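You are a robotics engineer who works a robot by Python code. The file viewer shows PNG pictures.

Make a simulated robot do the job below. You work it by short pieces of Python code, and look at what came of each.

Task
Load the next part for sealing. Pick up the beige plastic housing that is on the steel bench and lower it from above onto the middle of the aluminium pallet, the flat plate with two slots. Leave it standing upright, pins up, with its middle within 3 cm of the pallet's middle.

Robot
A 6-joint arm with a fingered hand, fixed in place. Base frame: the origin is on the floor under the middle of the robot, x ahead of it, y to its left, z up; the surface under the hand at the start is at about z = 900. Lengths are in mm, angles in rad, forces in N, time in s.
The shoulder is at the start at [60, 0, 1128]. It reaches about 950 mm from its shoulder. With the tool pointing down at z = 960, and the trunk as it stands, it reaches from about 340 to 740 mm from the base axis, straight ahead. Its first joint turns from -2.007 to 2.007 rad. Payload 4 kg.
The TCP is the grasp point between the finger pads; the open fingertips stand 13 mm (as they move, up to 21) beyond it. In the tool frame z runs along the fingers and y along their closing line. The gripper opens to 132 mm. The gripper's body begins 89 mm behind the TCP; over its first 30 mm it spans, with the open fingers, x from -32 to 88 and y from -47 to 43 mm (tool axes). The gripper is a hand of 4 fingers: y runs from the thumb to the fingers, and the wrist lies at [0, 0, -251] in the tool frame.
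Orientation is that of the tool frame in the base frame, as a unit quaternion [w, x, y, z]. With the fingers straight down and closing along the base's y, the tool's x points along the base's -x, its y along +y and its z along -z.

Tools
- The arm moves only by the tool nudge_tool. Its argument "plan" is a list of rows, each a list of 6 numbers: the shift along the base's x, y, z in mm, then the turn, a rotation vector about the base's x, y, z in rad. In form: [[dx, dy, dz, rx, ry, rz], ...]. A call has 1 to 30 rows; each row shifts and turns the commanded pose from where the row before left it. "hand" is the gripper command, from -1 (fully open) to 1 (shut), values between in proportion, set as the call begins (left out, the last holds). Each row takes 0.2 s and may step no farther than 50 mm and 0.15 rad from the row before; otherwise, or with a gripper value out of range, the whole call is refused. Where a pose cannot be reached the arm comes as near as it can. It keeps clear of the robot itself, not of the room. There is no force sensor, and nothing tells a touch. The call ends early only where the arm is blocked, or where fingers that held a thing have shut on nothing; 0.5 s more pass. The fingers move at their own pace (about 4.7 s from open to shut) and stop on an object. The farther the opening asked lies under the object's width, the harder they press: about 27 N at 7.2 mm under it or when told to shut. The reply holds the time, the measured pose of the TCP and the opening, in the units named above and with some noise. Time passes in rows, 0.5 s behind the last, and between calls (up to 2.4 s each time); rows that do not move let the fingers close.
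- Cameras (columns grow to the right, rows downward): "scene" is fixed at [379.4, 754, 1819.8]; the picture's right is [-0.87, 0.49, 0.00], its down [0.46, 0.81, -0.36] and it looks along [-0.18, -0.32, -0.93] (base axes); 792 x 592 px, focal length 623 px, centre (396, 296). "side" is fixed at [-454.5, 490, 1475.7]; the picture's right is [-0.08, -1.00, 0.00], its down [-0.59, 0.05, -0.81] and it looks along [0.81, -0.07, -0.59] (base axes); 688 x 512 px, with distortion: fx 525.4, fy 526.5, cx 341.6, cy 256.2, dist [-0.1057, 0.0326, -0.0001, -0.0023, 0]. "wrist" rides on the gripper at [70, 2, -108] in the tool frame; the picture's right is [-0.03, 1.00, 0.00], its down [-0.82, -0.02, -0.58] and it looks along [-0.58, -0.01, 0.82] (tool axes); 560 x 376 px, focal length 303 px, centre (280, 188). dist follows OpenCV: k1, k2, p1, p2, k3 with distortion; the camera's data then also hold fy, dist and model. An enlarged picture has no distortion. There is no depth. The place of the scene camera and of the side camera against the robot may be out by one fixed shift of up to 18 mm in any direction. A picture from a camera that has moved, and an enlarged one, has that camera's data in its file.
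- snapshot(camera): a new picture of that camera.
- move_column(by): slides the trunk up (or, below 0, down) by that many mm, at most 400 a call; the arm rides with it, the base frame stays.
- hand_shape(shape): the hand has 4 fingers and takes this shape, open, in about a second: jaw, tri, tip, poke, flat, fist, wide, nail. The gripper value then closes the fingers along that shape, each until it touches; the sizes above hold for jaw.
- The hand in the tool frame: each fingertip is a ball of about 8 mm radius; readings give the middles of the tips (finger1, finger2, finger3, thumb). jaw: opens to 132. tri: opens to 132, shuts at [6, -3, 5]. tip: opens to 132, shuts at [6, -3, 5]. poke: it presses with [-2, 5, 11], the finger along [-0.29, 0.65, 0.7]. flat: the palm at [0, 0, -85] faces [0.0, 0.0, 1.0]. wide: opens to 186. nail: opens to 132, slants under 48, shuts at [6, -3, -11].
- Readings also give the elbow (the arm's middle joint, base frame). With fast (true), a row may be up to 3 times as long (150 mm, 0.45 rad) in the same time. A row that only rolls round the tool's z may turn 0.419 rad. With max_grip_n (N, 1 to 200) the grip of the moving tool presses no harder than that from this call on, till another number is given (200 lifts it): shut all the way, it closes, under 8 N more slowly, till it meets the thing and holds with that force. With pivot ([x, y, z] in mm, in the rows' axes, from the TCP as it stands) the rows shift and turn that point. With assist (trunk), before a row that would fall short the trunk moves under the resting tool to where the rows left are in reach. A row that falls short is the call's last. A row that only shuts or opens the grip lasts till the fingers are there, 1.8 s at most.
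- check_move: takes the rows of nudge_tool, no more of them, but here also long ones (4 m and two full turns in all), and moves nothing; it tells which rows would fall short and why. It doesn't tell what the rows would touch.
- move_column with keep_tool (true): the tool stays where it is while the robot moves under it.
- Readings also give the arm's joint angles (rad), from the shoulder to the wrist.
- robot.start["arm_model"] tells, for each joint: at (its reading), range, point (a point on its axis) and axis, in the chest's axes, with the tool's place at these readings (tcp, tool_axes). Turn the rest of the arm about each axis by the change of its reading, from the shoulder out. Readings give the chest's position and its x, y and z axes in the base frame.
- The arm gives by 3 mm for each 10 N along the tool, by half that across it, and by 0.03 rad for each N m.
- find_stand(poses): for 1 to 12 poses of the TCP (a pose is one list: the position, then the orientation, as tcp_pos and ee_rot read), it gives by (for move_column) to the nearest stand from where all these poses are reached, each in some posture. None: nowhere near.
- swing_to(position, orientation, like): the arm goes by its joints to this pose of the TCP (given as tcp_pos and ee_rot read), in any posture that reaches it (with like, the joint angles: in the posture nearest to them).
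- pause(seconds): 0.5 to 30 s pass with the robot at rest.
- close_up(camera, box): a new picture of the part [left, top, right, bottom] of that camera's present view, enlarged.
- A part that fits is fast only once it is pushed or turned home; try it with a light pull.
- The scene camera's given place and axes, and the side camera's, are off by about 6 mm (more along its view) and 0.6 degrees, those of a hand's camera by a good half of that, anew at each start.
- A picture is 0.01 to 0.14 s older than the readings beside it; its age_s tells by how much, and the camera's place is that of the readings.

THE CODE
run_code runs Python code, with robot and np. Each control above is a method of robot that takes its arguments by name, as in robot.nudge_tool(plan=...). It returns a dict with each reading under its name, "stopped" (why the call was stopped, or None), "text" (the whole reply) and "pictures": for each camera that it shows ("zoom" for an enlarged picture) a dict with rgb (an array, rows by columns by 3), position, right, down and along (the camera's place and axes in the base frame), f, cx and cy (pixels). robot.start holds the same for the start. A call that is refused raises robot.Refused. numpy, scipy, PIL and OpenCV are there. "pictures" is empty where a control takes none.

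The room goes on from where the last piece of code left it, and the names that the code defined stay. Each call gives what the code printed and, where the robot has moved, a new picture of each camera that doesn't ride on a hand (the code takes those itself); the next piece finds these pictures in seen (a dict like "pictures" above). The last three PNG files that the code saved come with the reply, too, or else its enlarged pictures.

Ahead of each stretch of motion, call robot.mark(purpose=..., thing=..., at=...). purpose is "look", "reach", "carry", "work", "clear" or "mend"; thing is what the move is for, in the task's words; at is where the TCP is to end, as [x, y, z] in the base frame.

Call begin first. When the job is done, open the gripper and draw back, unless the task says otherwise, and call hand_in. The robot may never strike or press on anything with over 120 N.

Request:
begin()

```text
The code runs in /workdir/runs/start0.
time: 0.0
tcp_pos: [271.4, 439.8, 1106.3]
ee_rot: [0.0, 0.001, 1.0, 0.0]
opening: 132.0
shape: jaw
fingertips: [[18.3, 74.1, 5.1], [-17.9, 73.9, 5.0], [-17.5, -74.2, 5.5], [18.3, -74.1, 5.1]]
joint angles: [-1.124, 0.454, 0.0, 1.593, 0.0, 1.096, -0.447]
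elbow: [147.1, 183.4, 1462.9]
trunk travel left (down, up): [-835.0, 155.0]
chest position: [0.4, 0.4, 1126.4]
chest axes: [[1.0, 0.0, 0.0], [0.0, 1.0, 0.0], [0.0, 0.0, 1.0]]
at 0 s; pictures: scene, side
```

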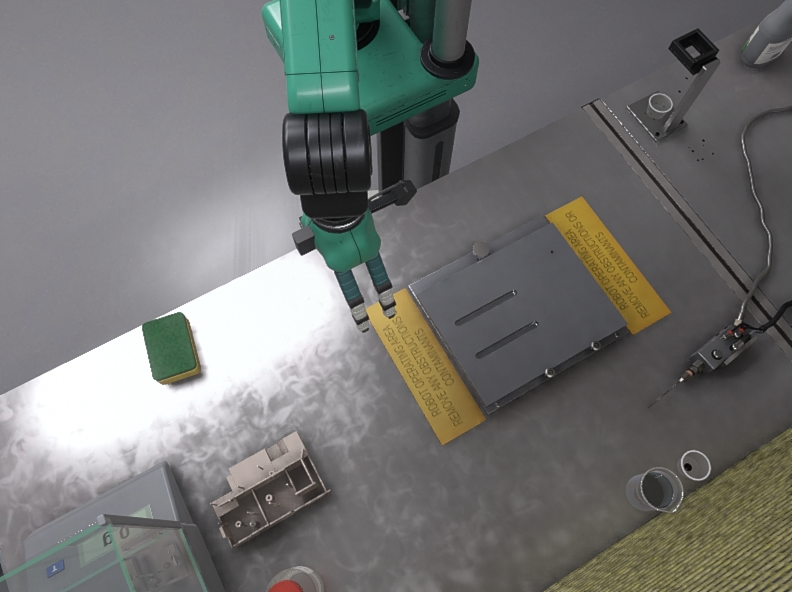

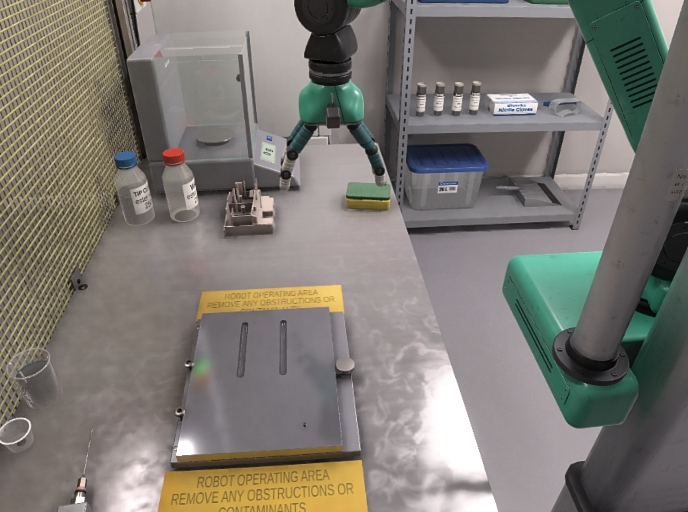

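```python
from PIL import Image
import cv2
print(robot.start.keys())
print(robot.start['arm_model'])
for k,p in robot.start['pictures'].items():
    print(k,{a:b for a,b in p.items() if a!='rgb'})
z1=robot.close_up(camera='scene',box=[195,415,355,560])['pictures']['zoom']
z2=robot.close_up(camera='side',box=[200,160,300,250])['pictures']['zoom']
w=robot.snapshot(camera='wrist')['pictures']['wrist']
for n,p in (('z1',z1),('z2',z2),('w',w)):
    Image.fromarray(p['rgb']).save(n+'.png'); print(n,p['rgb'].shape,{a:b for a,b in p.items() if a!='rgb'})
```

```text
dict_keys(['stopped', 'text', 'time', 'tcp_pos', 'ee_rot', 'opening', 'shape', 'fingertips', 'joint angles', 'elbow', 'trunk travel left (down, up)', 'chest position', 'chest axes', 'pictures', 'arm_model'])
{'at': [-1.12469, 0.45326, 0.0, 1.59279, 0.0, 1.09537, -0.44611], 'range': [[-1.95477, 1.95477], [-0.31416, 2.70526], [0.0, 0.0], [0.03491, 2.56563], [-2.86234, 2.86234], [-2.00713, 2.00713], [-3.00197, 3.00197]], 'point': [[60.0, 0.0, -100.0], [60.0, 0.0, 0.0], [82.1, 46.2, 105.1], [148.1, 184.3, 334.1], [192.3, 276.7, 323.3], [270.6, 440.4, 229.9], [270.6, 440.4, 159.9]], 'axis': [[0.0, 0.0, -1.0], [-0.9021, 0.4314, 0.0], [0.0, 0.0, 0.0], [-0.9021, 0.4314, 0.0], [0.3836, 0.8021, -0.4577], [-0.9021, 0.4314, 0.0], [0.0001, 0.0001, -1.0]], 'slides': [False, False, False, False, False, False, False], 'tcp': [270.6, 440.4, -21.4], 'tool_axes': [[-1.0, -0.0001, -0.0001], [-0.0001, 1.0, 0.0001], [0.0001, 0.0001, -1.0]]}
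scene {'position': array([ 379.4,  754. , 1819.8]), 'right': array([-0.8697,  0.4935,  0.    ]), 'down': array([ 0.4599,  0.8106, -0.3625]), 'along': array([-0.1789, -0.3153, -0.932 ]), 'f': 623.2, 'cx': 396.0, 'cy': 296.0, 'age_s': 0.089}
wrist {'position': array([ 201.4,  443.1, 1214. ]), 'right': array([ 2.470e-02,  9.997e-01, -7.000e-04]), 'down': array([ 0.817 , -0.0198,  0.5763]), 'along': array([ 0.5761, -0.0147, -0.8173]), 'f': 303.0, 'cx': 280.0, 'cy': 188.0, 'age_s': 0.018}
side {'position': array([-454.5,  490. , 1475.7]), 'right': array([-0.0804, -0.9968,  0.    ]), 'down': array([-0.5868,  0.0474, -0.8083]), 'along': array([ 0.8057, -0.065 , -0.5887]), 'f': 525.4, 'cx': 341.6, 'cy': 256.2, 'fy': 526.5, 'dist': array([-1.057e-01,  3.260e-02, -1.000e-04, -2.300e-03,  0.000e+00]), 'model': 'radial', 'age_s': 0.067}
z1 (592, 792, 3) {'position': array([ 379.4,  754. , 1819.8]), 'right': array([-0.8697,  0.4935,  0.    ]), 'down': array([ 0.4599,  0.8106, -0.3625]), 'along': array([-0.1789, -0.3153, -0.932 ]), 'f': 2544.4, 'cx': 890.0, 'cy': -485.8, 'age_s': 0.089}
z2 (510, 688, 3) {'position': array([-454.5,  490. , 1475.7]), 'right': array([-0.0804, -0.9968,  0.    ]), 'down': array([-0.5868,  0.0474, -0.8083]), 'along': array([ 0.8057, -0.065 , -0.5887]), 'f': 2950.1, 'cx': 861.8, 'cy': 544.4, 'age_s': 0.067}
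w (376, 560, 3) {'position': array([ 201.4,  443.1, 1214. ]), 'right': array([ 2.470e-02,  9.997e-01, -7.000e-04]), 'down': array([ 0.817 , -0.0198,  0.5763]), 'along': array([ 0.5761, -0.0147, -0.8173]), 'f': 303.0, 'cx': 280.0, 'cy': 188.0, 'age_s': 0.018}
at 0 s; pictures: z1.png, z2.png, w.png
```

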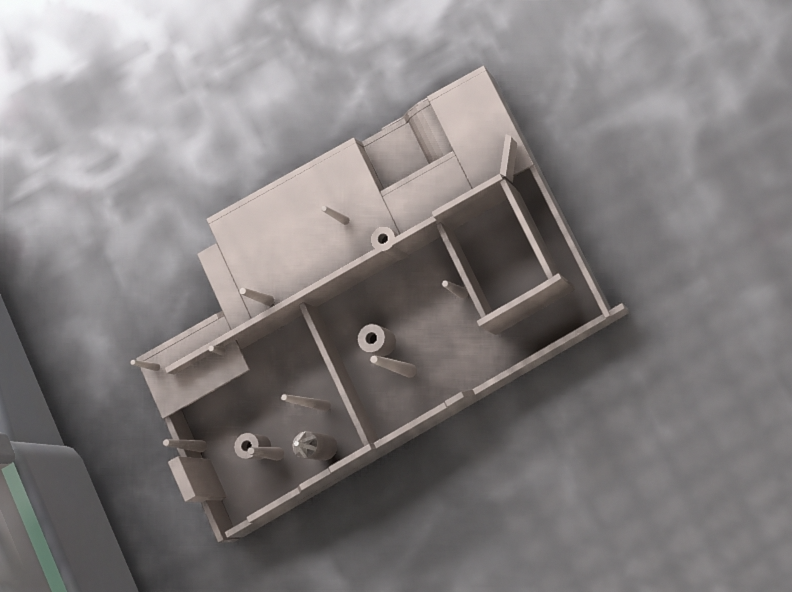

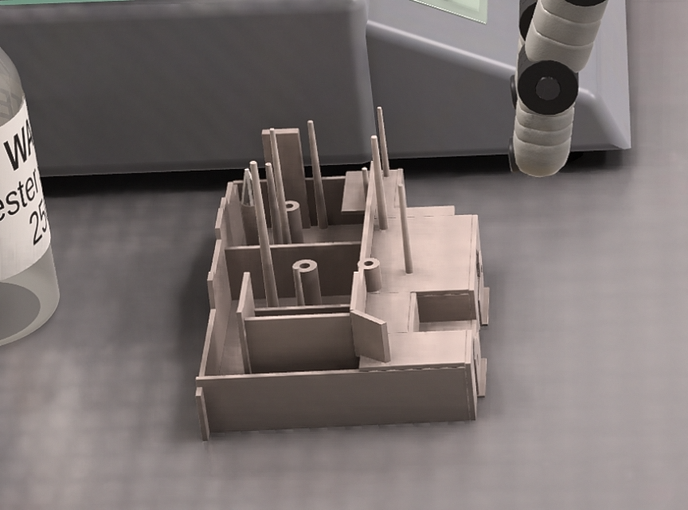

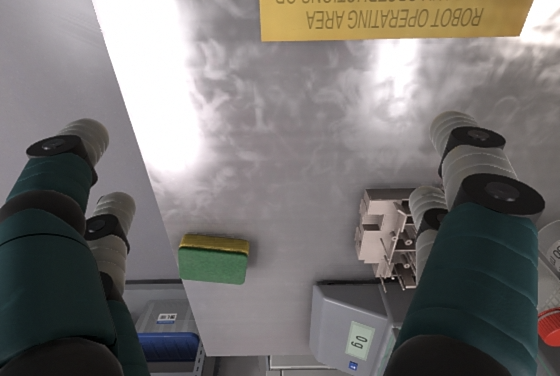

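```python
z3=robot.close_up(camera='scene',box=[390,205,650,425])['pictures']['zoom']
z4=robot.close_up(camera='side',box=[150,280,385,480])['pictures']['zoom']
z5=robot.close_up(camera='wrist',box=[320,170,460,300])['pictures']['zoom']
for n,p in (('z3',z3),('z4',z4),('z5',z5)):
    Image.fromarray(p['rgb']).save(n+'.png'); print(n,p['rgb'].shape,{a:b for a,b in p.items() if a!='rgb'})
def ray(p,u,v):
    d=np.array(p['along'])+np.array(p['right'])*(u-p['cx'])/p['f']+np.array(p['down'])*(v-p['cy'])/p['f']
    return np.array(p['position'],float),d/np.linalg.norm(d)
def atz(p,u,v,z):
    o,d=ray(p,u,v); return o+d*(z-o[2])/d[2]
def tri(*obs):
    A=np.zeros((3,3));b=np.zeros(3);R=[ray(*o) for o in obs]
    for o,d in R:
        M=np.eye(3)-np.outer(d,d);A+=M;b+=M@o
    X=np.linalg.solve(A,b)
    return X.round(1),[round(float(np.linalg.norm(np.cross(X-o,d))),1) for o,d in R]
def proj(p,X):
    d=np.array(X)-np.array(p['position']);a=d@np.array(p['along'])
    return np.array([p['cx']+p['f']*(d@np.array(p['right']))/a,p['cy']+p['f']*(d@np.array(p['down']))/a])
print('near right top',tri((z1,484,67),(z2,472,365)))
print('near left top',tri((z1,611,313),(z2,200,379)))
print('boss',tri((z1,383,238),(z2,369,263)))
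print('boss2',tri((z1,371,338),(z2,305,265)))
print('pin',tri((z1,324,208),(z2,401,184)))
print('pin far',tri((z1,134,362),(z2,380,108)))
print('deck corner',tri((z1,208,220),(z2,478,215)))
```

```text
z3 (592, 792, 3) {'position': array([ 379.4,  754. , 1819.8]), 'right': array([-0.8697,  0.4935,  0.    ]), 'down': array([ 0.4599,  0.8106, -0.3625]), 'along': array([-0.1789, -0.3153, -0.932 ]), 'f': 1677.0, 'cx': 62.3, 'cy': 244.9, 'age_s': 0.089}
z4 (510, 688, 3) {'position': array([-454.5,  490. , 1475.7]), 'right': array([-0.0804, -0.9968,  0.    ]), 'down': array([-0.5868,  0.0474, -0.8083]), 'along': array([ 0.8057, -0.065 , -0.5887]), 'f': 1296.8, 'cx': 532.1, 'cy': -58.7, 'age_s': 0.067}
z5 (376, 560, 3) {'position': array([ 201.4,  443.1, 1214. ]), 'right': array([ 2.470e-02,  9.997e-01, -7.000e-04]), 'down': array([ 0.817 , -0.0198,  0.5763]), 'along': array([ 0.5761, -0.0147, -0.8173]), 'f': 876.3, 'cx': -38.2, 'cy': 52.1, 'age_s': 0.018}
near right top (array([433.3, 557.5, 913.2]), [1.0, 1.0])
near left top (array([432.5, 652.9, 912.6]), [1.4, 1.4])
boss (array([487.9, 595.1, 924.6]), [0.6, 0.6])
boss2 (array([506.8, 620.8, 913.7]), [0.7, 0.7])
pin (array([497.5, 581.5, 951.4]), [0.6, 0.6])
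pin far (array([573.4, 593.6, 943. ]), [0.6, 0.6])
deck corner (array([539.1, 557.7, 913.7]), [0.8, 0.8])
at 0 s; pictures: z3.png, z4.png, z5.png
```

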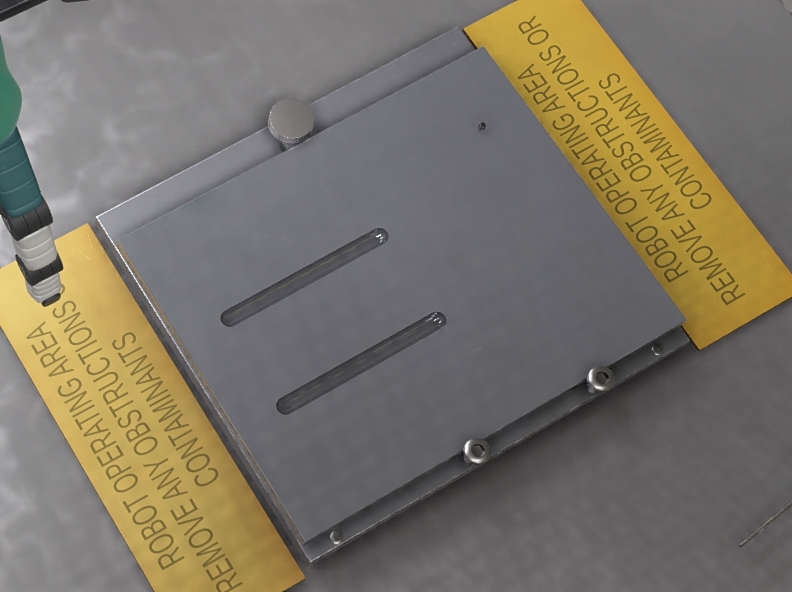

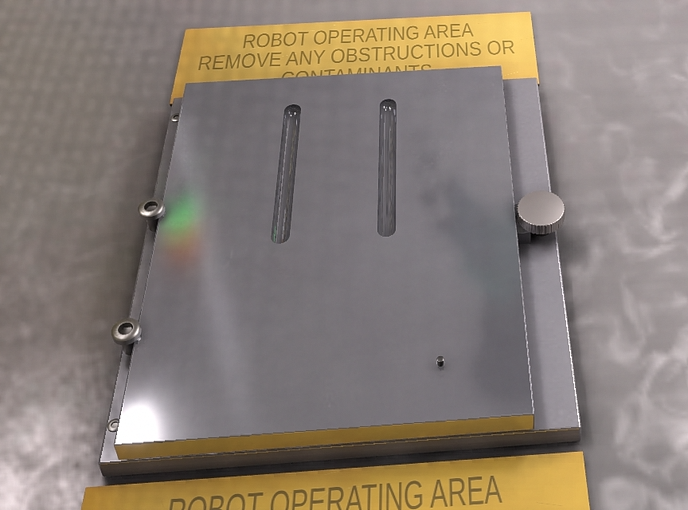

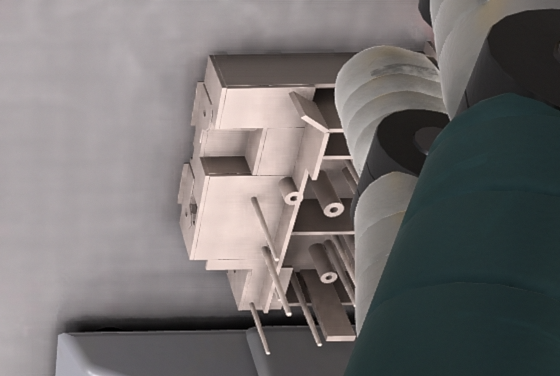

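```python
P=[tri((z3,481,47),(z4,533,414)),tri((z3,686,322),(z4,115,444)),tri((z3,305,541),(z4,185,83)),tri((z3,119,239),(z4,501,66))]
for p in P:print(p)
print('centre',np.mean([p[0] for p in P],0))
print('pin',tri((z3,482,126),(z4,440,360)))
print('knob',tri((z3,291,118),(z4,541,209)))
print('slots',tri((z3,222,321),(z4,389,100)),tri((z3,387,233),(z4,386,237)))
print('yellow corner',tri((z3,89,224),(z4,531,13)),tri((z3,304,578),(z4,186,29)),tri((z3,465,28),(z4,583,452)))
print('base corners',tri((z3,97,217),(z4,538,79)))
print('housing near bottom (side only) x=433')
for uv in ((476,419),(207,433)):
    o,d=ray(z2,*uv);print(o+d*(433-o[0])/d[0])
# wrist
for nm,a,b,c in (('nr',(484,67),(472,365),(222,87)),('boss',(383,238),(369,263),(293,198)),('boss2',(371,338),(305,265),(334,209)),('pin',(324,208),(401,184),(276,259)),('pinfar',(134,362),(380,108),(268,352)),('deck',(208,220),(478,215),(190,259))):
    X=tri((z1,*a),(z2,*b))[0]
    print(nm,X,proj(z5,X).round(),c,tri((z1,*a),(z5,*c)),tri((z2,*b),(z5,*c)))
for X,c in ((tri((z3,89,224),(z4,531,13))[0],(261,41)),(tri((z3,304,578),(z4,186,29))[0],(520,36))):
    print(X,proj(w,X),c,atz(w,*c,900))
z6=robot.close_up(camera='scene',box=[325,260,415,345])['pictures']['zoom']
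z7=robot.close_up(camera='side',box=[265,110,405,205])['pictures']['zoom']
from scipy.spatial.transform import Rotation as Rot
def RR(q): return Rot.from_quat([q[1],q[2],q[3],q[0]])
s=robot.start
tips=[np.array(s['tcp_pos'])+RR(s['ee_rot']).apply(t) for t in s['fingertips']]
for n,p in (('z6',z6),('z7',z7)):
    im=p['rgb'].copy()
    for t in tips:
        u=proj(p,t);r=8*p['f']/((t-p['position'])@p['along'])
        cv2.circle(im,(int(u[0]),int(u[1])),int(r),(255,0,0),1)
    Image.fromarray(im).save(n+'.png')
```

```text
(array([-78.9, 460.1, 914.6]), [0.9, 0.9])
(array([-79.2, 662.2, 914.5]), [1.8, 1.8])
(array([176.6, 661.9, 915.6]), [0.7, 0.7])
(array([175.7, 460.3, 916.2]), [1.0, 1.0])
centre [ 48.55  561.125 915.225]
pin (array([-47.1, 505. , 918.6]), [1.2, 1.2])
knob (array([ 48.7, 445.2, 919.4]), [0.9, 0.9])
slots (array([150. , 532.3, 915.7]), [1.0, 1.0]) (array([ 38.6, 533.3, 915.5]), [1.3, 1.3])
yellow corner (array([192.4, 445.7, 942.6]), [7.7, 7.7]) (array([196.1, 670.4, 941.4]), [11.3, 11.3]) (array([-88.4, 436.7, 893.7]), [1.6, 1.6])
base corners (array([176.8, 436.6, 901.9]), [1.5, 1.5])
housing near bottom (side only) x=433
[433.         556.83165934 890.81766276]
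[433.         652.09201576 889.93648839]
nr [433.3 557.5 913.2] [241.  84.] (222, 87) (array([435.8, 554.2, 907.8]), [3.9, 3.9]) (array([441.6, 554.8, 906.5]), [2.8, 2.8])
boss [487.9 595.1 924.6] [311. 193.] (293, 198) (array([490.6, 591.8, 921.4]), [4.1, 4.1]) (array([503.2, 594.8, 914.1]), [2.1, 2.1])
boss2 [506.8 620.8 913.7] [350. 205.] (334, 209) (array([509.5, 618.1, 910.7]), [3.7, 3.7]) (array([520.9, 621. , 904.3]), [1.7, 1.7])
pin [497.5 581.5 951.4] [295. 253.] (276, 259) (array([500.2, 577.9, 949.1]), [4.4, 4.4]) (array([516.8, 581.5, 939.4]), [1.8, 1.8])
pinfar [573.4 593.6 943. ] [285. 345.] (268, 352) (array([576. , 590. , 942.2]), [4.7, 4.7]) (array([601.8, 595.4, 927.6]), [1.0, 1.0])
deck [539.1 557.7 913.7] [208. 253.] (190, 259) (array([542. , 553.7, 911.3]), [4.9, 4.9]) (array([561.7, 556.7, 899.4]), [2.4, 2.4])
[192.4 445.7 942.6] [283.59094676 -41.16406877] (261, 41) [252.40987017 423.69584161 900.        ]
[196.1 670.4 941.4] [598.24845059 -44.33126033] (520, 36) [254.10878618 666.36220791 900.        ]
at 0 s; pictures: z6.png, z7.png
```

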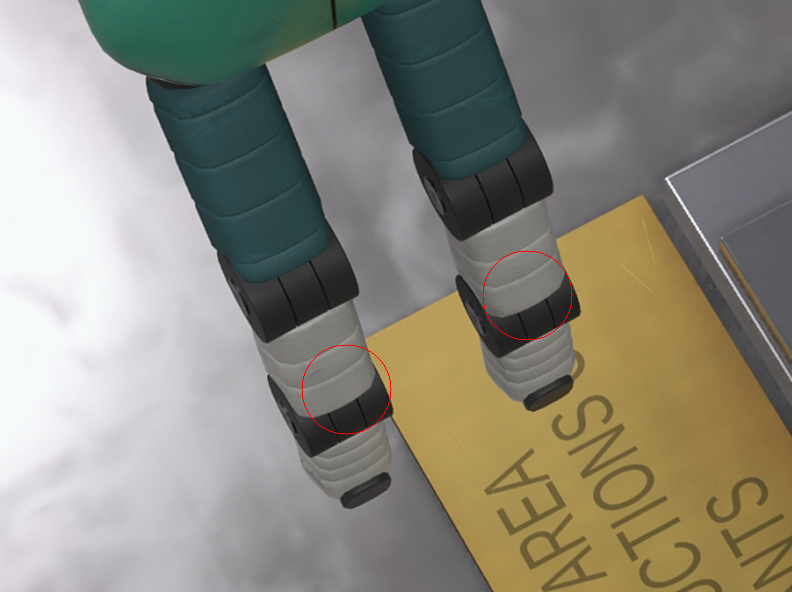

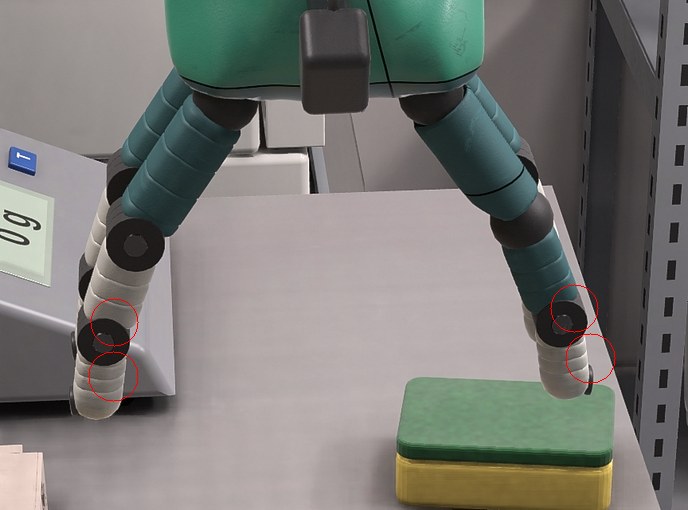

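```python
print(tips)
print(tri((z6,528,365),(z7,99,395)))
z8=robot.close_up(camera='scene',box=[355,280,515,450])['pictures']['zoom']
z9=robot.close_up(camera='scene',box=[125,300,225,395])['pictures']['zoom']
z10=robot.close_up(camera='wrist',box=[160,220,270,300])['pictures']['zoom']
for n,p in (('z8',z8),('z9',z9),('z10',z10)):
    Image.fromarray(p['rgb']).save(n+'.png')
```

```text
[array([ 253.24823645,  513.93645176, 1101.2       ]), array([ 289.44776405,  513.66405224, 1101.3       ]), array([ 288.75156515,  365.56514843, 1100.8       ]), array([ 252.95183675,  365.73674816, 1101.2       ])]
(array([ 258.3,  520.7, 1091.7]), [1.6, 1.6])
at 0 s; pictures: z8.png, z9.png, z10.png
```

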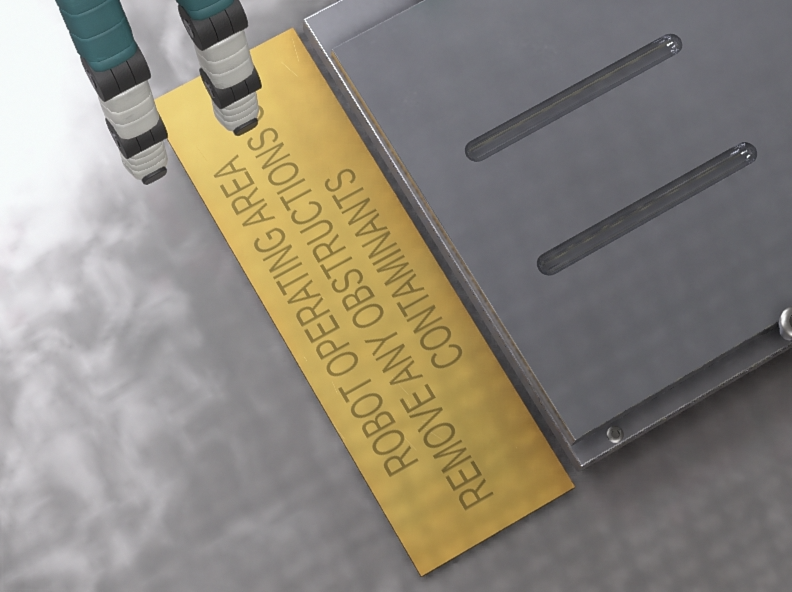

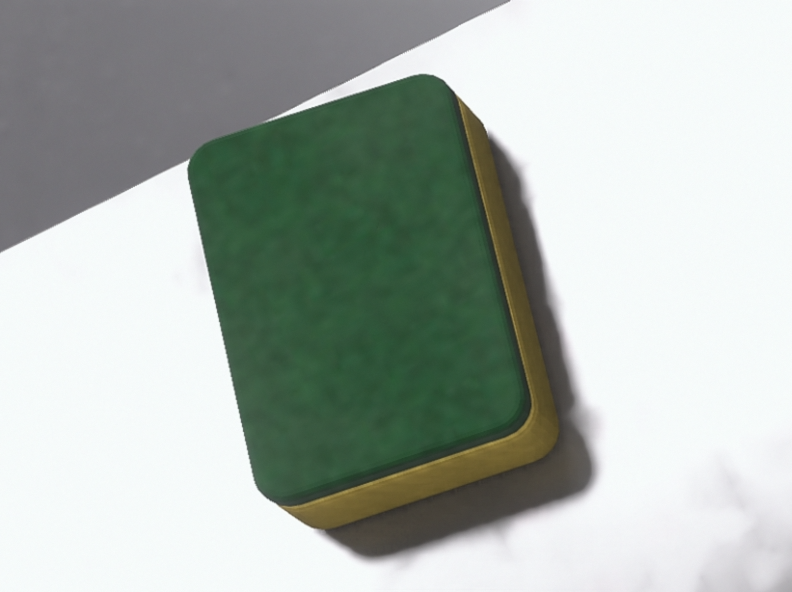

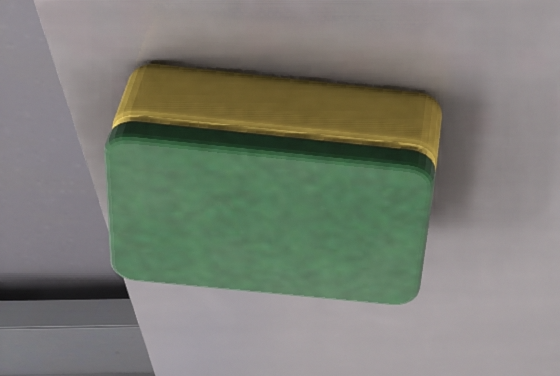

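```python
from scipy.optimize import least_squares
cam_of={id(z1):0,id(z3):0,id(z6):0,id(z8):0,id(z2):1,id(z4):1,id(z7):1,id(z5):2,id(w):2}
pts={
'nr':[(z1,484,67),(z2,472,365),(z5,222,87)],
'nl':[(z1,611,313),(z2,200,379)],
'boss':[(z1,383,238),(z2,369,263),(z5,293,198)],
'boss2':[(z1,371,338),(z2,305,265),(z5,334,209)],
'pin':[(z1,324,208),(z2,401,184),(z5,276,259)],
'pinfar':[(z1,134,362),(z2,380,108),(z5,268,352)],
'deck':[(z1,208,220),(z2,478,215),(z5,190,259)],
'deckn':[(z1,355,139),(z2,475,291),(z5,205,176)],
'nrb':[(z2,476,419),(z5,209,55)],
'y1':[(z8,421,576),(z4,186,29),(w,520,36)],
'y2':[(z8,153,99),(z4,531,13),(w,261,41)],
'y3':[(z3,465,28),(z4,583,452)],
'p1':[(z3,481,47),(z4,533,414)],'p2':[(z3,686,322),(z4,115,444)],'p3':[(z3,305,541),(z4,185,83)],'p4':[(z3,119,239),(z4,501,66)],
'knob':[(z3,291,118),(z4,541,209)],
's1':[(z3,222,321),(z4,389,100)],'s2':[(z3,387,233),(z4,386,237)],
}
known=[(z6,528,365,tips[0]),(z6,345,462,tips[1]),(z7,99,395,tips[0]),(z7,563,375,tips[3])]
def corr(p,x):
    c=cam_of[id(p)];t=x[3+6*c:6+6*c];r=Rot.from_rotvec(x[6+6*c:9+6*c])
    q=dict(p)
    if c<2:
        q['position']=p['position']+t+x[:3]
        for k in('right','down','along'):q[k]=r.apply(p[k])
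    else:
        B=np.array([p['right'],p['down'],p['along']]).T
        q['position']=p['position']+B@t
        B2=B@r.as_matrix()
        q['right'],q['down'],q['along']=B2.T
    return q
def fit():
    names=list(pts)
    x0=np.concatenate([np.zeros(21),[900]]+[tri(*pts[n])[0] for n in names])
    def res(x):
        r=list(x[:3]/10)
        for c in range(3):
            k=1 if c<2 else .55
            r+=list(x[3+6*c:6+6*c]/(4*k))+list(x[6+6*c:9+6*c]/(0.007*k))
        r.append((x[21]-900)/4)
        C={}
        def g(p):
            if id(p) not in C:C[id(p)]=corr(p,x)
            return C[id(p)]
        for i,n in enumerate(names):
            X=x[22+3*i:25+3*i]
            for p,u,v in pts[n]:
                r+=list((proj(g(p),X)-(u,v))/(1 if p['f']<400 else 2))
            if n in('y1','y2','y3','nrb'):r.append((X[2]-x[21])/0.7)
        for p,u,v,X in known:r+=list((proj(g(p),X)-(u,v))/6)
        return np.array(r)
    so=least_squares(res,x0,x_scale='jac');x=so.x
    print('cost',so.cost,'shift',x[:3].round(1),'bench',x[21].round(1));print(x[3:21].reshape(3,6).round(4))
    D={n:x[22+3*i:25+3*i] for i,n in enumerate(names)}
    for n in D:print(n,D[n].round(1))
    return x,D
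xf,D=fit()
print('pallet',np.mean([D['p%d'%i] for i in (1,2,3,4)],0))
Z1=corr(z1,xf)
for uv in ((222,541),(138,358),(626,309),(198,254),(243,524),(461,400),(170,461),(430,99)):
    print(uv,atz(Z1,*uv,D['nr'][2]).round(1))
za=robot.close_up(camera='scene',box=[130,430,350,592])['pictures']['zoom']
zb=robot.close_up(camera='side',box=[105,120,305,255])['pictures']['zoom']
zc=robot.close_up(camera='wrist',box=[340,180,420,275])['pictures']['zoom']
cam_of.update({id(za):0,id(zb):1,id(zc):2})
for n,p in (('za',za),('zb',zb),('zc',zc)):
    Image.fromarray(p['rgb']).save(n+'.png')
```

```text
cost 6.287312694384356 shift [-6.2 -5.9  8.2] bench 900.8
[[-1.0243e+00 -1.6284e+00 -1.6750e-01 -1.7000e-03 -2.6000e-03  1.0000e-03]
 [ 2.7000e-02  6.8070e-01  1.4724e+00 -1.8000e-03  1.0000e-03 -1.5000e-03]
 [ 1.6262e+00 -8.0540e-01 -1.2437e+00 -7.0000e-04  1.8000e-03  1.0000e-04]]
nr [428.3 549.3 921. ]
nl [427.6 644.7 920.3]
boss [483.  586.7 932.2]
boss2 [501.9 612.5 921.3]
pin [492.6 573.1 959. ]
pinfar [568.6 585.3 950.7]
deck [534.4 549.4 921.3]
deckn [478.7 549.3 921.2]
nrb [425.4 548.8 900.6]
y1 [253.1 668.2 900.9]
y2 [250.6 425.8 901.1]
y3 [-93.3 428.3 900.8]
p1 [-83.9 452.  921.7]
p2 [-84.3 654.2 922.1]
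p3 [171.5 653.7 923.4]
p4 [170.9 452.  923.9]
knob [ 43.9 436.9 927. ]
s1 [145.  524.1 923.5]
s2 [ 33.6 525.2 923.1]
pallet [ 43.53971504 552.96810452 922.78502635]
(222, 541) [572.3 646.  921. ]
(138, 358) [573.6 579.2 921. ]
(626, 309) [422.3 646.7 921. ]
(198, 254) [542. 558. 921.]
(243, 524) [564.1 644.7 921. ]
(461, 400) [484.2 645.3 921. ]
(170, 461) [577.3 614.7 921. ]
(430, 99) [449.7 550.  921. ]
at 0 s; pictures: za.png, zb.png, zc.png
```

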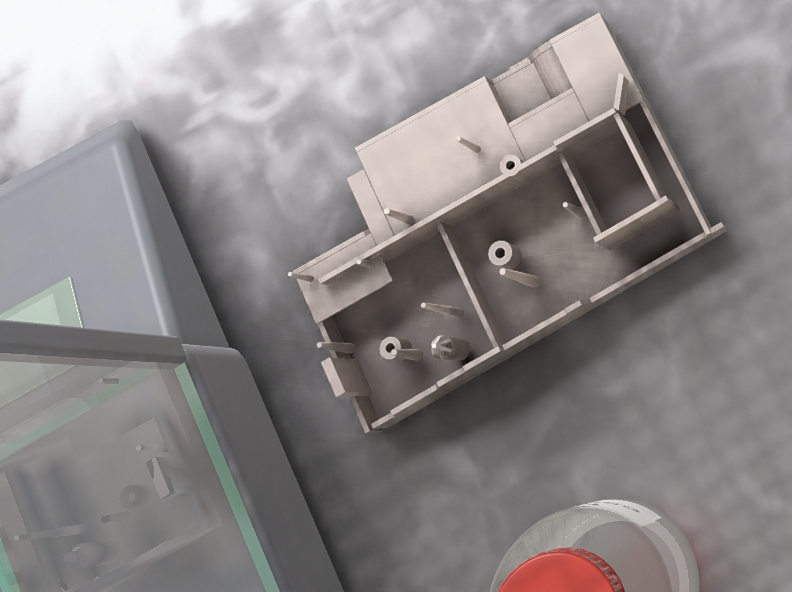

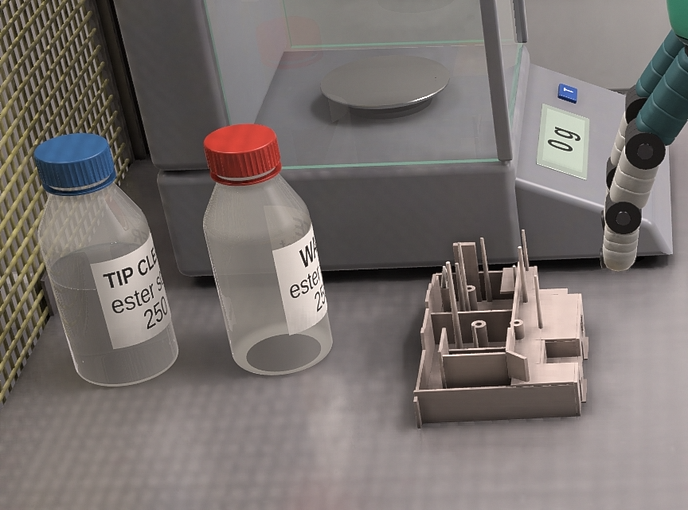

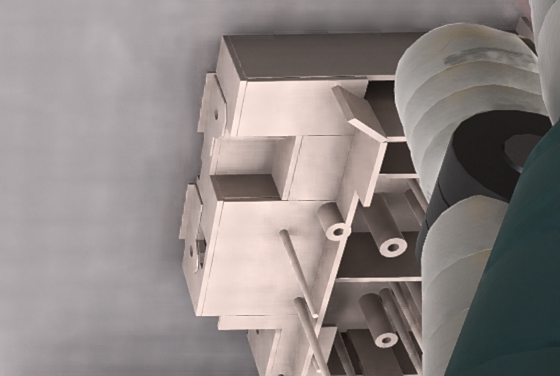

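```python
def crop(p,box,s,name):
    im=Image.fromarray(p['rgb']).crop(box);im=im.resize((im.width*s,im.height*s),Image.BICUBIC);im.save(name)
    q=dict(p);q['f']=p['f']*s;q['cx']=(p['cx']-box[0])*s;q['cy']=(p['cy']-box[1])*s;q['rgb']=np.array(im);cam_of[id(q)]=cam_of[id(p)];return q
c2=crop(z2,(180,95,510,450),3,'c2.png')
zd=robot.close_up(camera='scene',box=[205,428,337,552])['pictures']['zoom'];cam_of[id(zd)]=0
cd=crop(zd,(90,0,700,592),2,'cd.png')
R0=RR(robot.start['ee_rot']);p0=np.array(robot.start['tcp_pos'])
Rd=Rot.from_matrix(np.diag([-1,1,-1.]))
def Q(R):
    q=R.as_quat();return [q[3],q[0],q[1],q[2]]
for a in (0,0.25,0.3,0.35,0.4,0.45):
    R=Rot.from_rotvec([0,-a,0])*Rd
    d=np.array([505,597,926])-p0
    r=robot.check_move(plan=[list(d)+list((R*R0.inv()).as_rotvec())])
    print(a,R.apply([0,0,1]).round(2),r['text'])
```

```text
0 [ 0.  0. -1.] would fall short: row 1 (row 1: the arm is stretched; short by 69.0 mm and 0.0 rad; no clear posture reaches the last pose from here; it does with the tool turned by [0.367, -0.367, 0.0] rad about the base axes; with assist the robot looks for a place from which the rows are in reach)
fingertips at the last pose, as now bent (base frame): [[486.0, 672.0, 921.0], [522.0, 672.0, 921.0], [522.0, 524.0, 921.0], [486.0, 524.0, 921.0]]
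0.25 [ 0.25  0.   -0.97] would fall short: row 1 (row 1: the arm is stretched; short by 25.0 mm and 0.017 rad; no clear posture reaches the last pose from here; it does with the tool turned by [0.506, 0.0, 0.122] rad about the base axes; with assist the robot looks for a place from which the rows are in reach)
fingertips at the last pose, as now bent (base frame): [[488.0, 672.0, 917.0], [523.0, 672.0, 925.0], [523.0, 524.0, 925.0], [488.0, 524.0, 917.0]]
0.3 [ 0.3   0.   -0.96] would fall short: row 1 (row 1: the arm is stretched; short by 15.0 mm and 0.017 rad; no clear posture reaches the last pose from here; it does with the tool turned by [0.175, -0.192, 0.052] rad about the base axes; with assist the robot looks for a place from which the rows are in reach)
fingertips at the last pose, as now bent (base frame): [[488.0, 672.0, 916.0], [523.0, 672.0, 926.0], [523.0, 524.0, 926.0], [489.0, 524.0, 916.0]]
0.35 [ 0.34  0.   -0.94] would fall short: row 1 (row 1: the arm is stretched; short by 5.0 mm and 0.0 rad; no clear posture reaches the last pose from here; it does with the tool turned by [0.244, 0.0, 0.087] rad about the base axes; with assist the robot looks for a place from which the rows are in reach)
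fingertips at the last pose, as now bent (base frame): [[489.0, 672.0, 915.0], [523.0, 672.0, 927.0], [523.0, 524.0, 927.0], [489.0, 524.0, 915.0]]
0.4 [ 0.39  0.   -0.92] every row is in reach
fingertips at the last pose, as now bent (base frame): [[489.0, 672.0, 914.0], [523.0, 672.0, 928.0], [523.0, 524.0, 928.0], [490.0, 524.0, 914.0]]
0.45 [ 0.43  0.   -0.9 ] every row is in reach
fingertips at the last pose, as now bent (base frame): [[490.0, 672.0, 913.0], [522.0, 672.0, 929.0], [523.0, 524.0, 929.0], [490.0, 524.0, 914.0]]
at 0 s; pictures: scene, side, c2.png, cd.png
```

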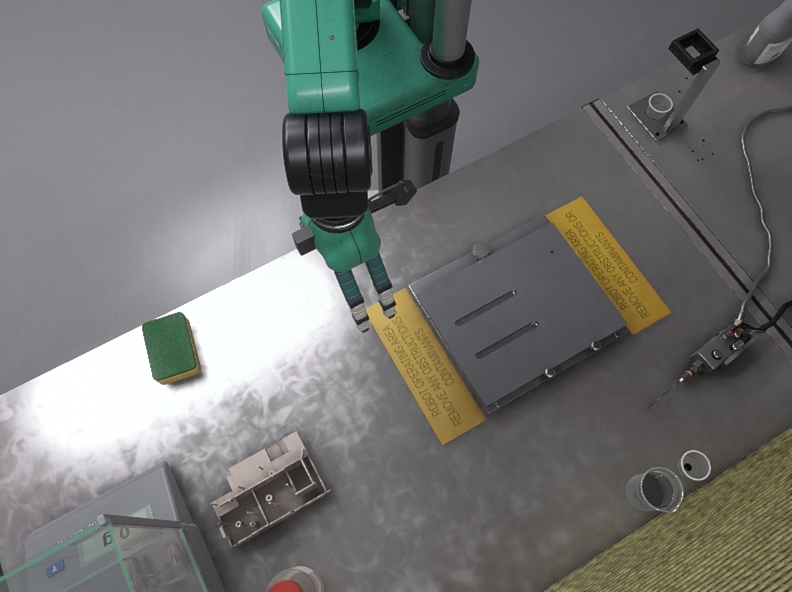

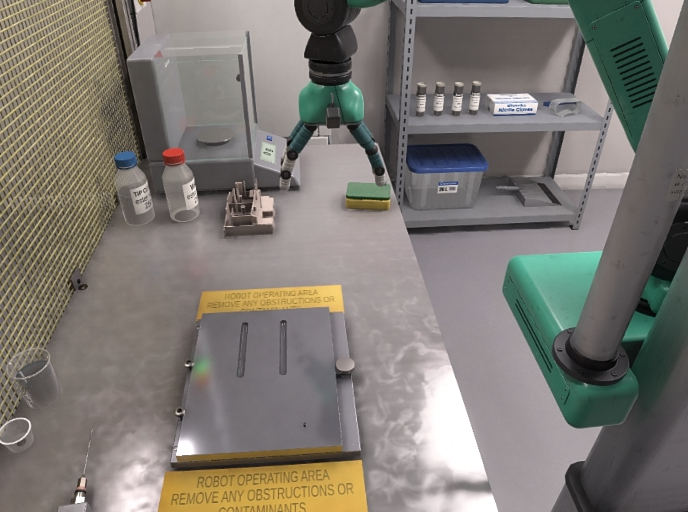

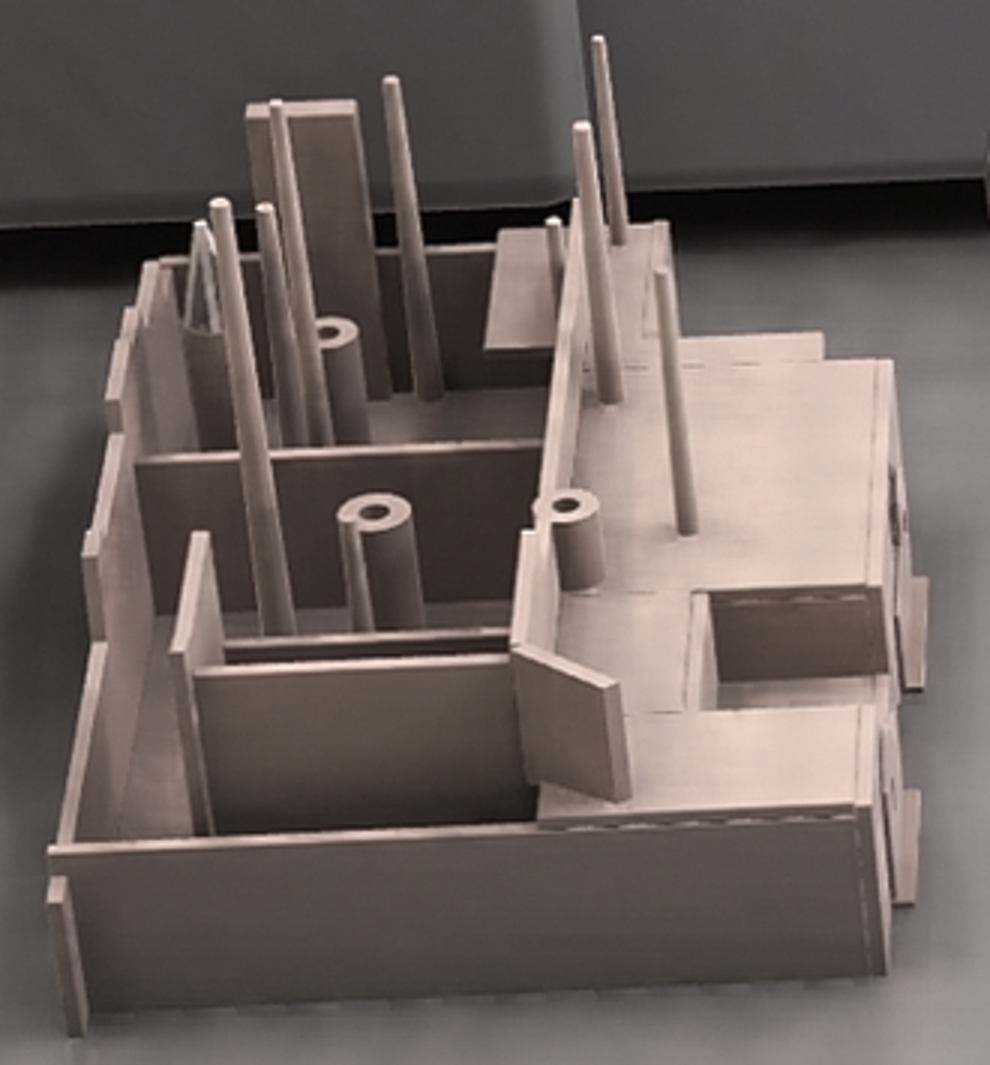

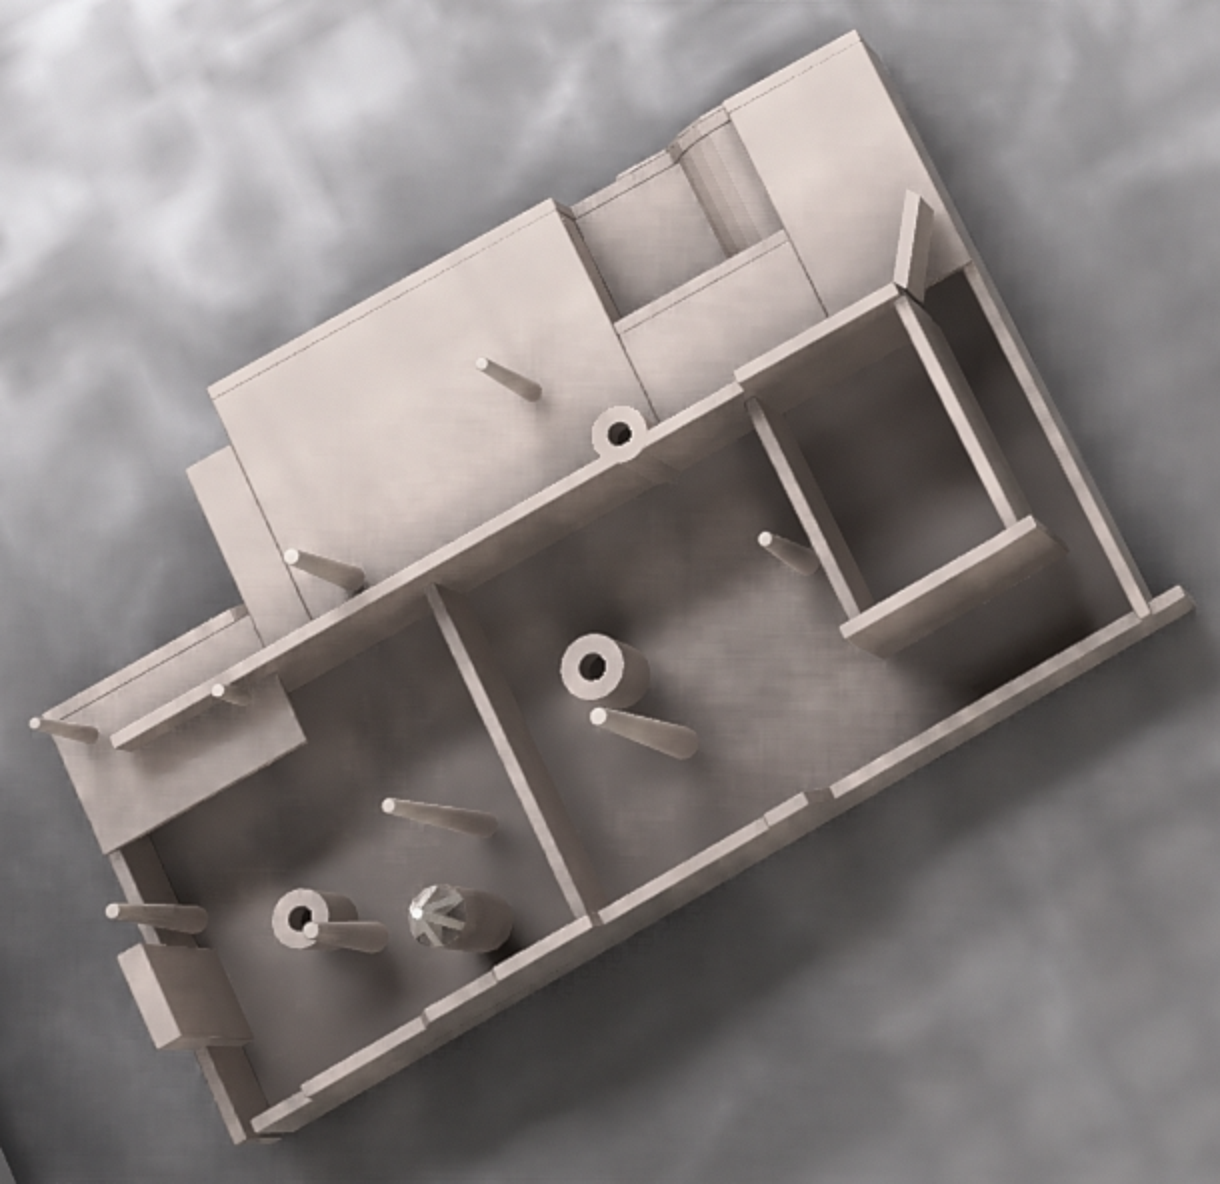

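```python
C2=corr(c2,xf);CD=corr(cd,xf);ZA=corr(za,xf);ZB=corr(zb,xf);ZC=corr(zc,xf)
for n,a,b in (('corner',(1143,612),(58,850)),('seg1 end',(833,792),(98,645)),('step top',(805,797),(91,556)),('step end',(767,820),(96,533)),('seg end',(602,917),(115,437)),('next',(497,975),(113,403)),('next end',(427,1015),(120,343)),('last',(305,1090),(130,310)),('far',(255,1120),(150,263)),
 ('nr',(858,31),(868,803)),('notch near',(724,104),(873,706)),('deckn',(554,199),(880,584)),('deckf',(208,389),(891,360)),('rib',(740,385),(545,530)),('ribfar',(115,742),(575,200)),('crossrib',(590,920),(137,461)),('tallpin',(598,716),(219,203)),('pin2',(291,556),(582,126)),('pin3',(388,805),(277,103))):
    print(n,tri((CD,*a),(C2,*b)))
print('tabs',tri((C2,915,905),(ZC,206,73)),tri((C2,922,790),(ZC,197,132)),tri((C2,924,688),(ZC,189,184)),tri((C2,929,577),(ZC,180,238)),tri((C2,905,520),(ZC,191,252)))
print('bottle cap',tri((ZA,560,600),(ZB,242,140)))
print('scale',atz(ZB,190,277,900),atz(ZB,672,255,900),tri((ZA,240,352),(ZB,515,170)))
def reach(p,a,b,c=0):
    R=Rot.from_rotvec([0,0,c])*Rot.from_rotvec([b,0,0])*Rot.from_rotvec([0,-a,0])*Rd
    d=np.array(p)-p0
    r=robot.check_move(plan=[list(d)+list((R*R0.inv()).as_rotvec())])
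    W=np.array(p)+R.apply([0,0,-251])
    return round(float(np.linalg.norm(W-[60,0,1127])),1),r['text'].split('\n')[0][:90]
for a in (0.355,0.36,0.37,0.38,0.39): print(a,reach([505,597,926],a,0))
```

```text
corner (array([429. , 644.8, 919.8]), [0.2, 0.2])
seg1 end (array([479.6, 644.9, 917.1]), [0.2, 0.2])
step top (array([482.1, 644.7, 928.2]), [0.1, 0.1])
step end (array([488.2, 644.7, 927.8]), [0.1, 0.1])
seg end (array([514.6, 644.9, 926.1]), [0.3, 0.3])
next (array([531.1, 645.7, 922. ]), [1.9, 1.9])
next end (array([541.6, 645.7, 924.6]), [1.6, 1.6])
last (array([561.9, 646.3, 918.3]), [2.4, 2.4])
far (array([569.6, 645.4, 920.5]), [1.1, 1.1])
nr (array([427.9, 549.7, 922.4]), [0.1, 0.1])
notch near (array([450.1, 549.6, 922. ]), [0.3, 0.3])
deckn (array([478.3, 549.6, 922. ]), [0.1, 0.1])
deckf (array([534.5, 549.4, 921.4]), [0.3, 0.3])
rib (array([464.4, 589.2, 939.3]), [1.3, 1.3])
ribfar (array([564.5, 589.9, 930. ]), [0.6, 0.6])
crossrib (array([517.1, 643.4, 920.9]), [0.1, 0.1])
tallpin (array([497.4, 625.8, 967.7]), [0.2, 0.2])
pin2 (array([526.6, 584.4, 960.7]), [0.3, 0.3])
pin3 (array([527.8, 621.6, 964.8]), [0.2, 0.2])
tabs (array([443.3, 546.3, 897.6]), [0.2, 0.2]) (array([467.9, 546. , 898.6]), [0.0, 0.0]) (array([492.1, 546.3, 898.3]), [0.0, 0.0]) (array([518.5, 546.2, 898.6]), [0.0, 0.0]) (array([516.1, 548.2, 908.3]), [0.3, 0.3])
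bottle cap (array([ 512.1,  735.8, 1045.4]), [1.1, 1.1])
scale [615.69132378 816.46030821 900.        ] [621.1058355  490.78544661 900.        ] (array([590.4, 597.4, 980.1]), [8.7, 8.7])
0.355 (696.8, 'would fall short: row 1 (row 1: the arm is stretched; short by 4.0 mm and 0.0 rad; no clea')
0.36 (696.2, 'every row is in reach')
0.37 (695.0, 'every row is in reach')
0.38 (693.7, 'every row is in reach')
0.39 (692.5, 'every row is in reach')
at 0 s; pictures: scene, side
```

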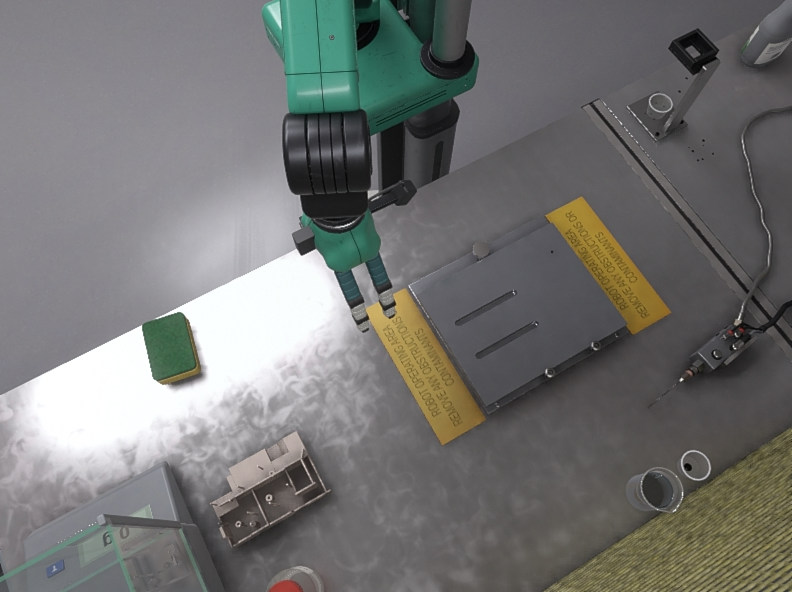

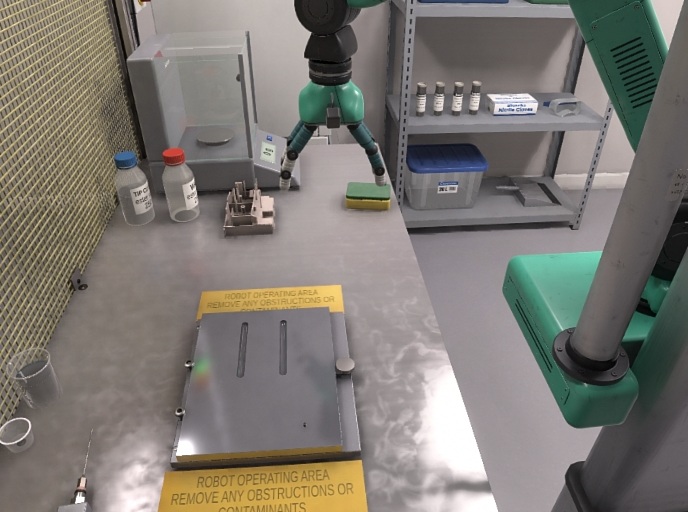

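```python
print('bottle base',atz(ZB,282,350,900),atz(ZB,332,345,900))
def Rabc(a,b,c): return Rot.from_rotvec([0,0,c])*Rot.from_rotvec([b,0,0])*Rot.from_rotvec([0,-a,0])*Rd
Rg=Rabc(0.26,0.03,0.07)
Cg=np.array([496.5,593,916.0])
G=Cg-Rg.apply([0,0,11])
print('G',G)
for t in ([18,56.5,11],[-18,56.5,11],[-18,-56.5,11],[18,-56.5,11]):print((G+Rg.apply(t)).round(1))
def wd(p,R,zs=1127): return float(np.linalg.norm(p+R.apply([0,0,-251])-[60,0,zs]))
tz=Rg.apply([0,0,1])
PG=G-70*tz
print(PG,wd(G,Rg),wd(PG,Rg))
def ease(n):
    t=np.arange(1,n+1)/n; return t*t*(3-2*t)
def bez(Pts,s):
    Pts=[np.array(p,float) for p in Pts]
    while len(Pts)>1:Pts=[(1-s)*a+s*b for a,b in zip(Pts[:-1],Pts[1:])]
    return Pts[0]
def path(Pts,Ra,Rb,n,rend=1.0):
    ss=np.linspace(0,1,400);X=np.array([bez(Pts,s) for s in ss]);L=np.r_[0,np.cumsum(np.linalg.norm(np.diff(X,axis=0),axis=1))]
    rv=(Rb*Ra.inv()).as_rotvec();out=[]
    for e in ease(n):
        out.append((bez(Pts,np.interp(e*L[-1],L,ss)),Rot.from_rotvec(rv*min(1,e/rend))*Ra))
    return out
def rows(p,R,poses):
    o=[]
    for q,S in poses:
        o.append([float(v) for v in list(q-p)+list((S*R.inv()).as_rotvec())]);p,R=q,S
    return o
ps=path([p0,PG-60*tz+[-10,-12,0],PG],R0,Rg,11,0.9)
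for p,R in ps:print(p.round(),round(wd(p,R),1))
pl1=rows(p0,R0,ps)
print(np.round(pl1,2))
print(robot.check_move(plan=pl1+rows(PG,Rg,path([PG,G],Rg,Rg,6)))['text'])
```

```text
bottle base [515.22644575 739.407875   900.        ] [518.87793879 708.68352716 900.        ]
G [493.70134146 592.48412963 926.62550649]
[475.2 648.3 913.1]
[509.9 650.4 922.3]
[517.8 537.7 918.9]
[483.1 535.6 909.7]
[475.89169619 589.20131817 994.24236596] 689.7685280031552 685.1168315095913
[ 277.  444. 1105.] 543.2
[ 290.  454. 1100.] 553.1
[ 311.  470. 1094.] 568.0
[ 337.  489. 1084.] 586.4
[ 365.  510. 1073.] 606.9
[ 394.  531. 1060.] 627.8
[ 422.  552. 1046.] 647.3
[ 446.  569. 1030.] 663.5
[ 463.  581. 1013.] 675.1
[ 473.  587. 1000.] 683.1
[476. 589. 994.] 685.1
[[ 5.110e+00  3.830e+00 -1.550e+00  0.000e+00 -1.000e-02  0.000e+00]
 [ 1.399e+01  1.049e+01 -4.360e+00  0.000e+00 -2.000e-02  0.000e+00]
 [ 2.085e+01  1.561e+01 -6.840e+00  0.000e+00 -3.000e-02  1.000e-02]
 [ 2.566e+01  1.916e+01 -9.070e+00  1.000e-02 -3.000e-02  1.000e-02]
 [ 2.841e+01  2.112e+01 -1.112e+01  1.000e-02 -4.000e-02  1.000e-02]
 [ 2.903e+01  2.145e+01 -1.301e+01  1.000e-02 -4.000e-02  1.000e-02]
 [ 2.749e+01  2.011e+01 -1.470e+01  1.000e-02 -4.000e-02  1.000e-02]
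 [ 2.368e+01  1.705e+01 -1.598e+01  1.000e-02 -3.000e-02  1.000e-02]
 [ 1.758e+01  1.230e+01 -1.621e+01  0.000e+00 -2.000e-02  1.000e-02]
 [ 9.860e+00  6.530e+00 -1.355e+01  0.000e+00  0.000e+00  0.000e+00]
 [ 2.840e+00  1.740e+00 -5.660e+00  0.000e+00  0.000e+00  0.000e+00]]
every row is in reach
fingertips at the last pose, as now bent (base frame): [[472.0, 666.0, 919.0], [506.0, 668.0, 928.0], [517.0, 521.0, 924.0], [482.0, 518.0, 915.0]]
at 0 s; pictures: scene, side
```

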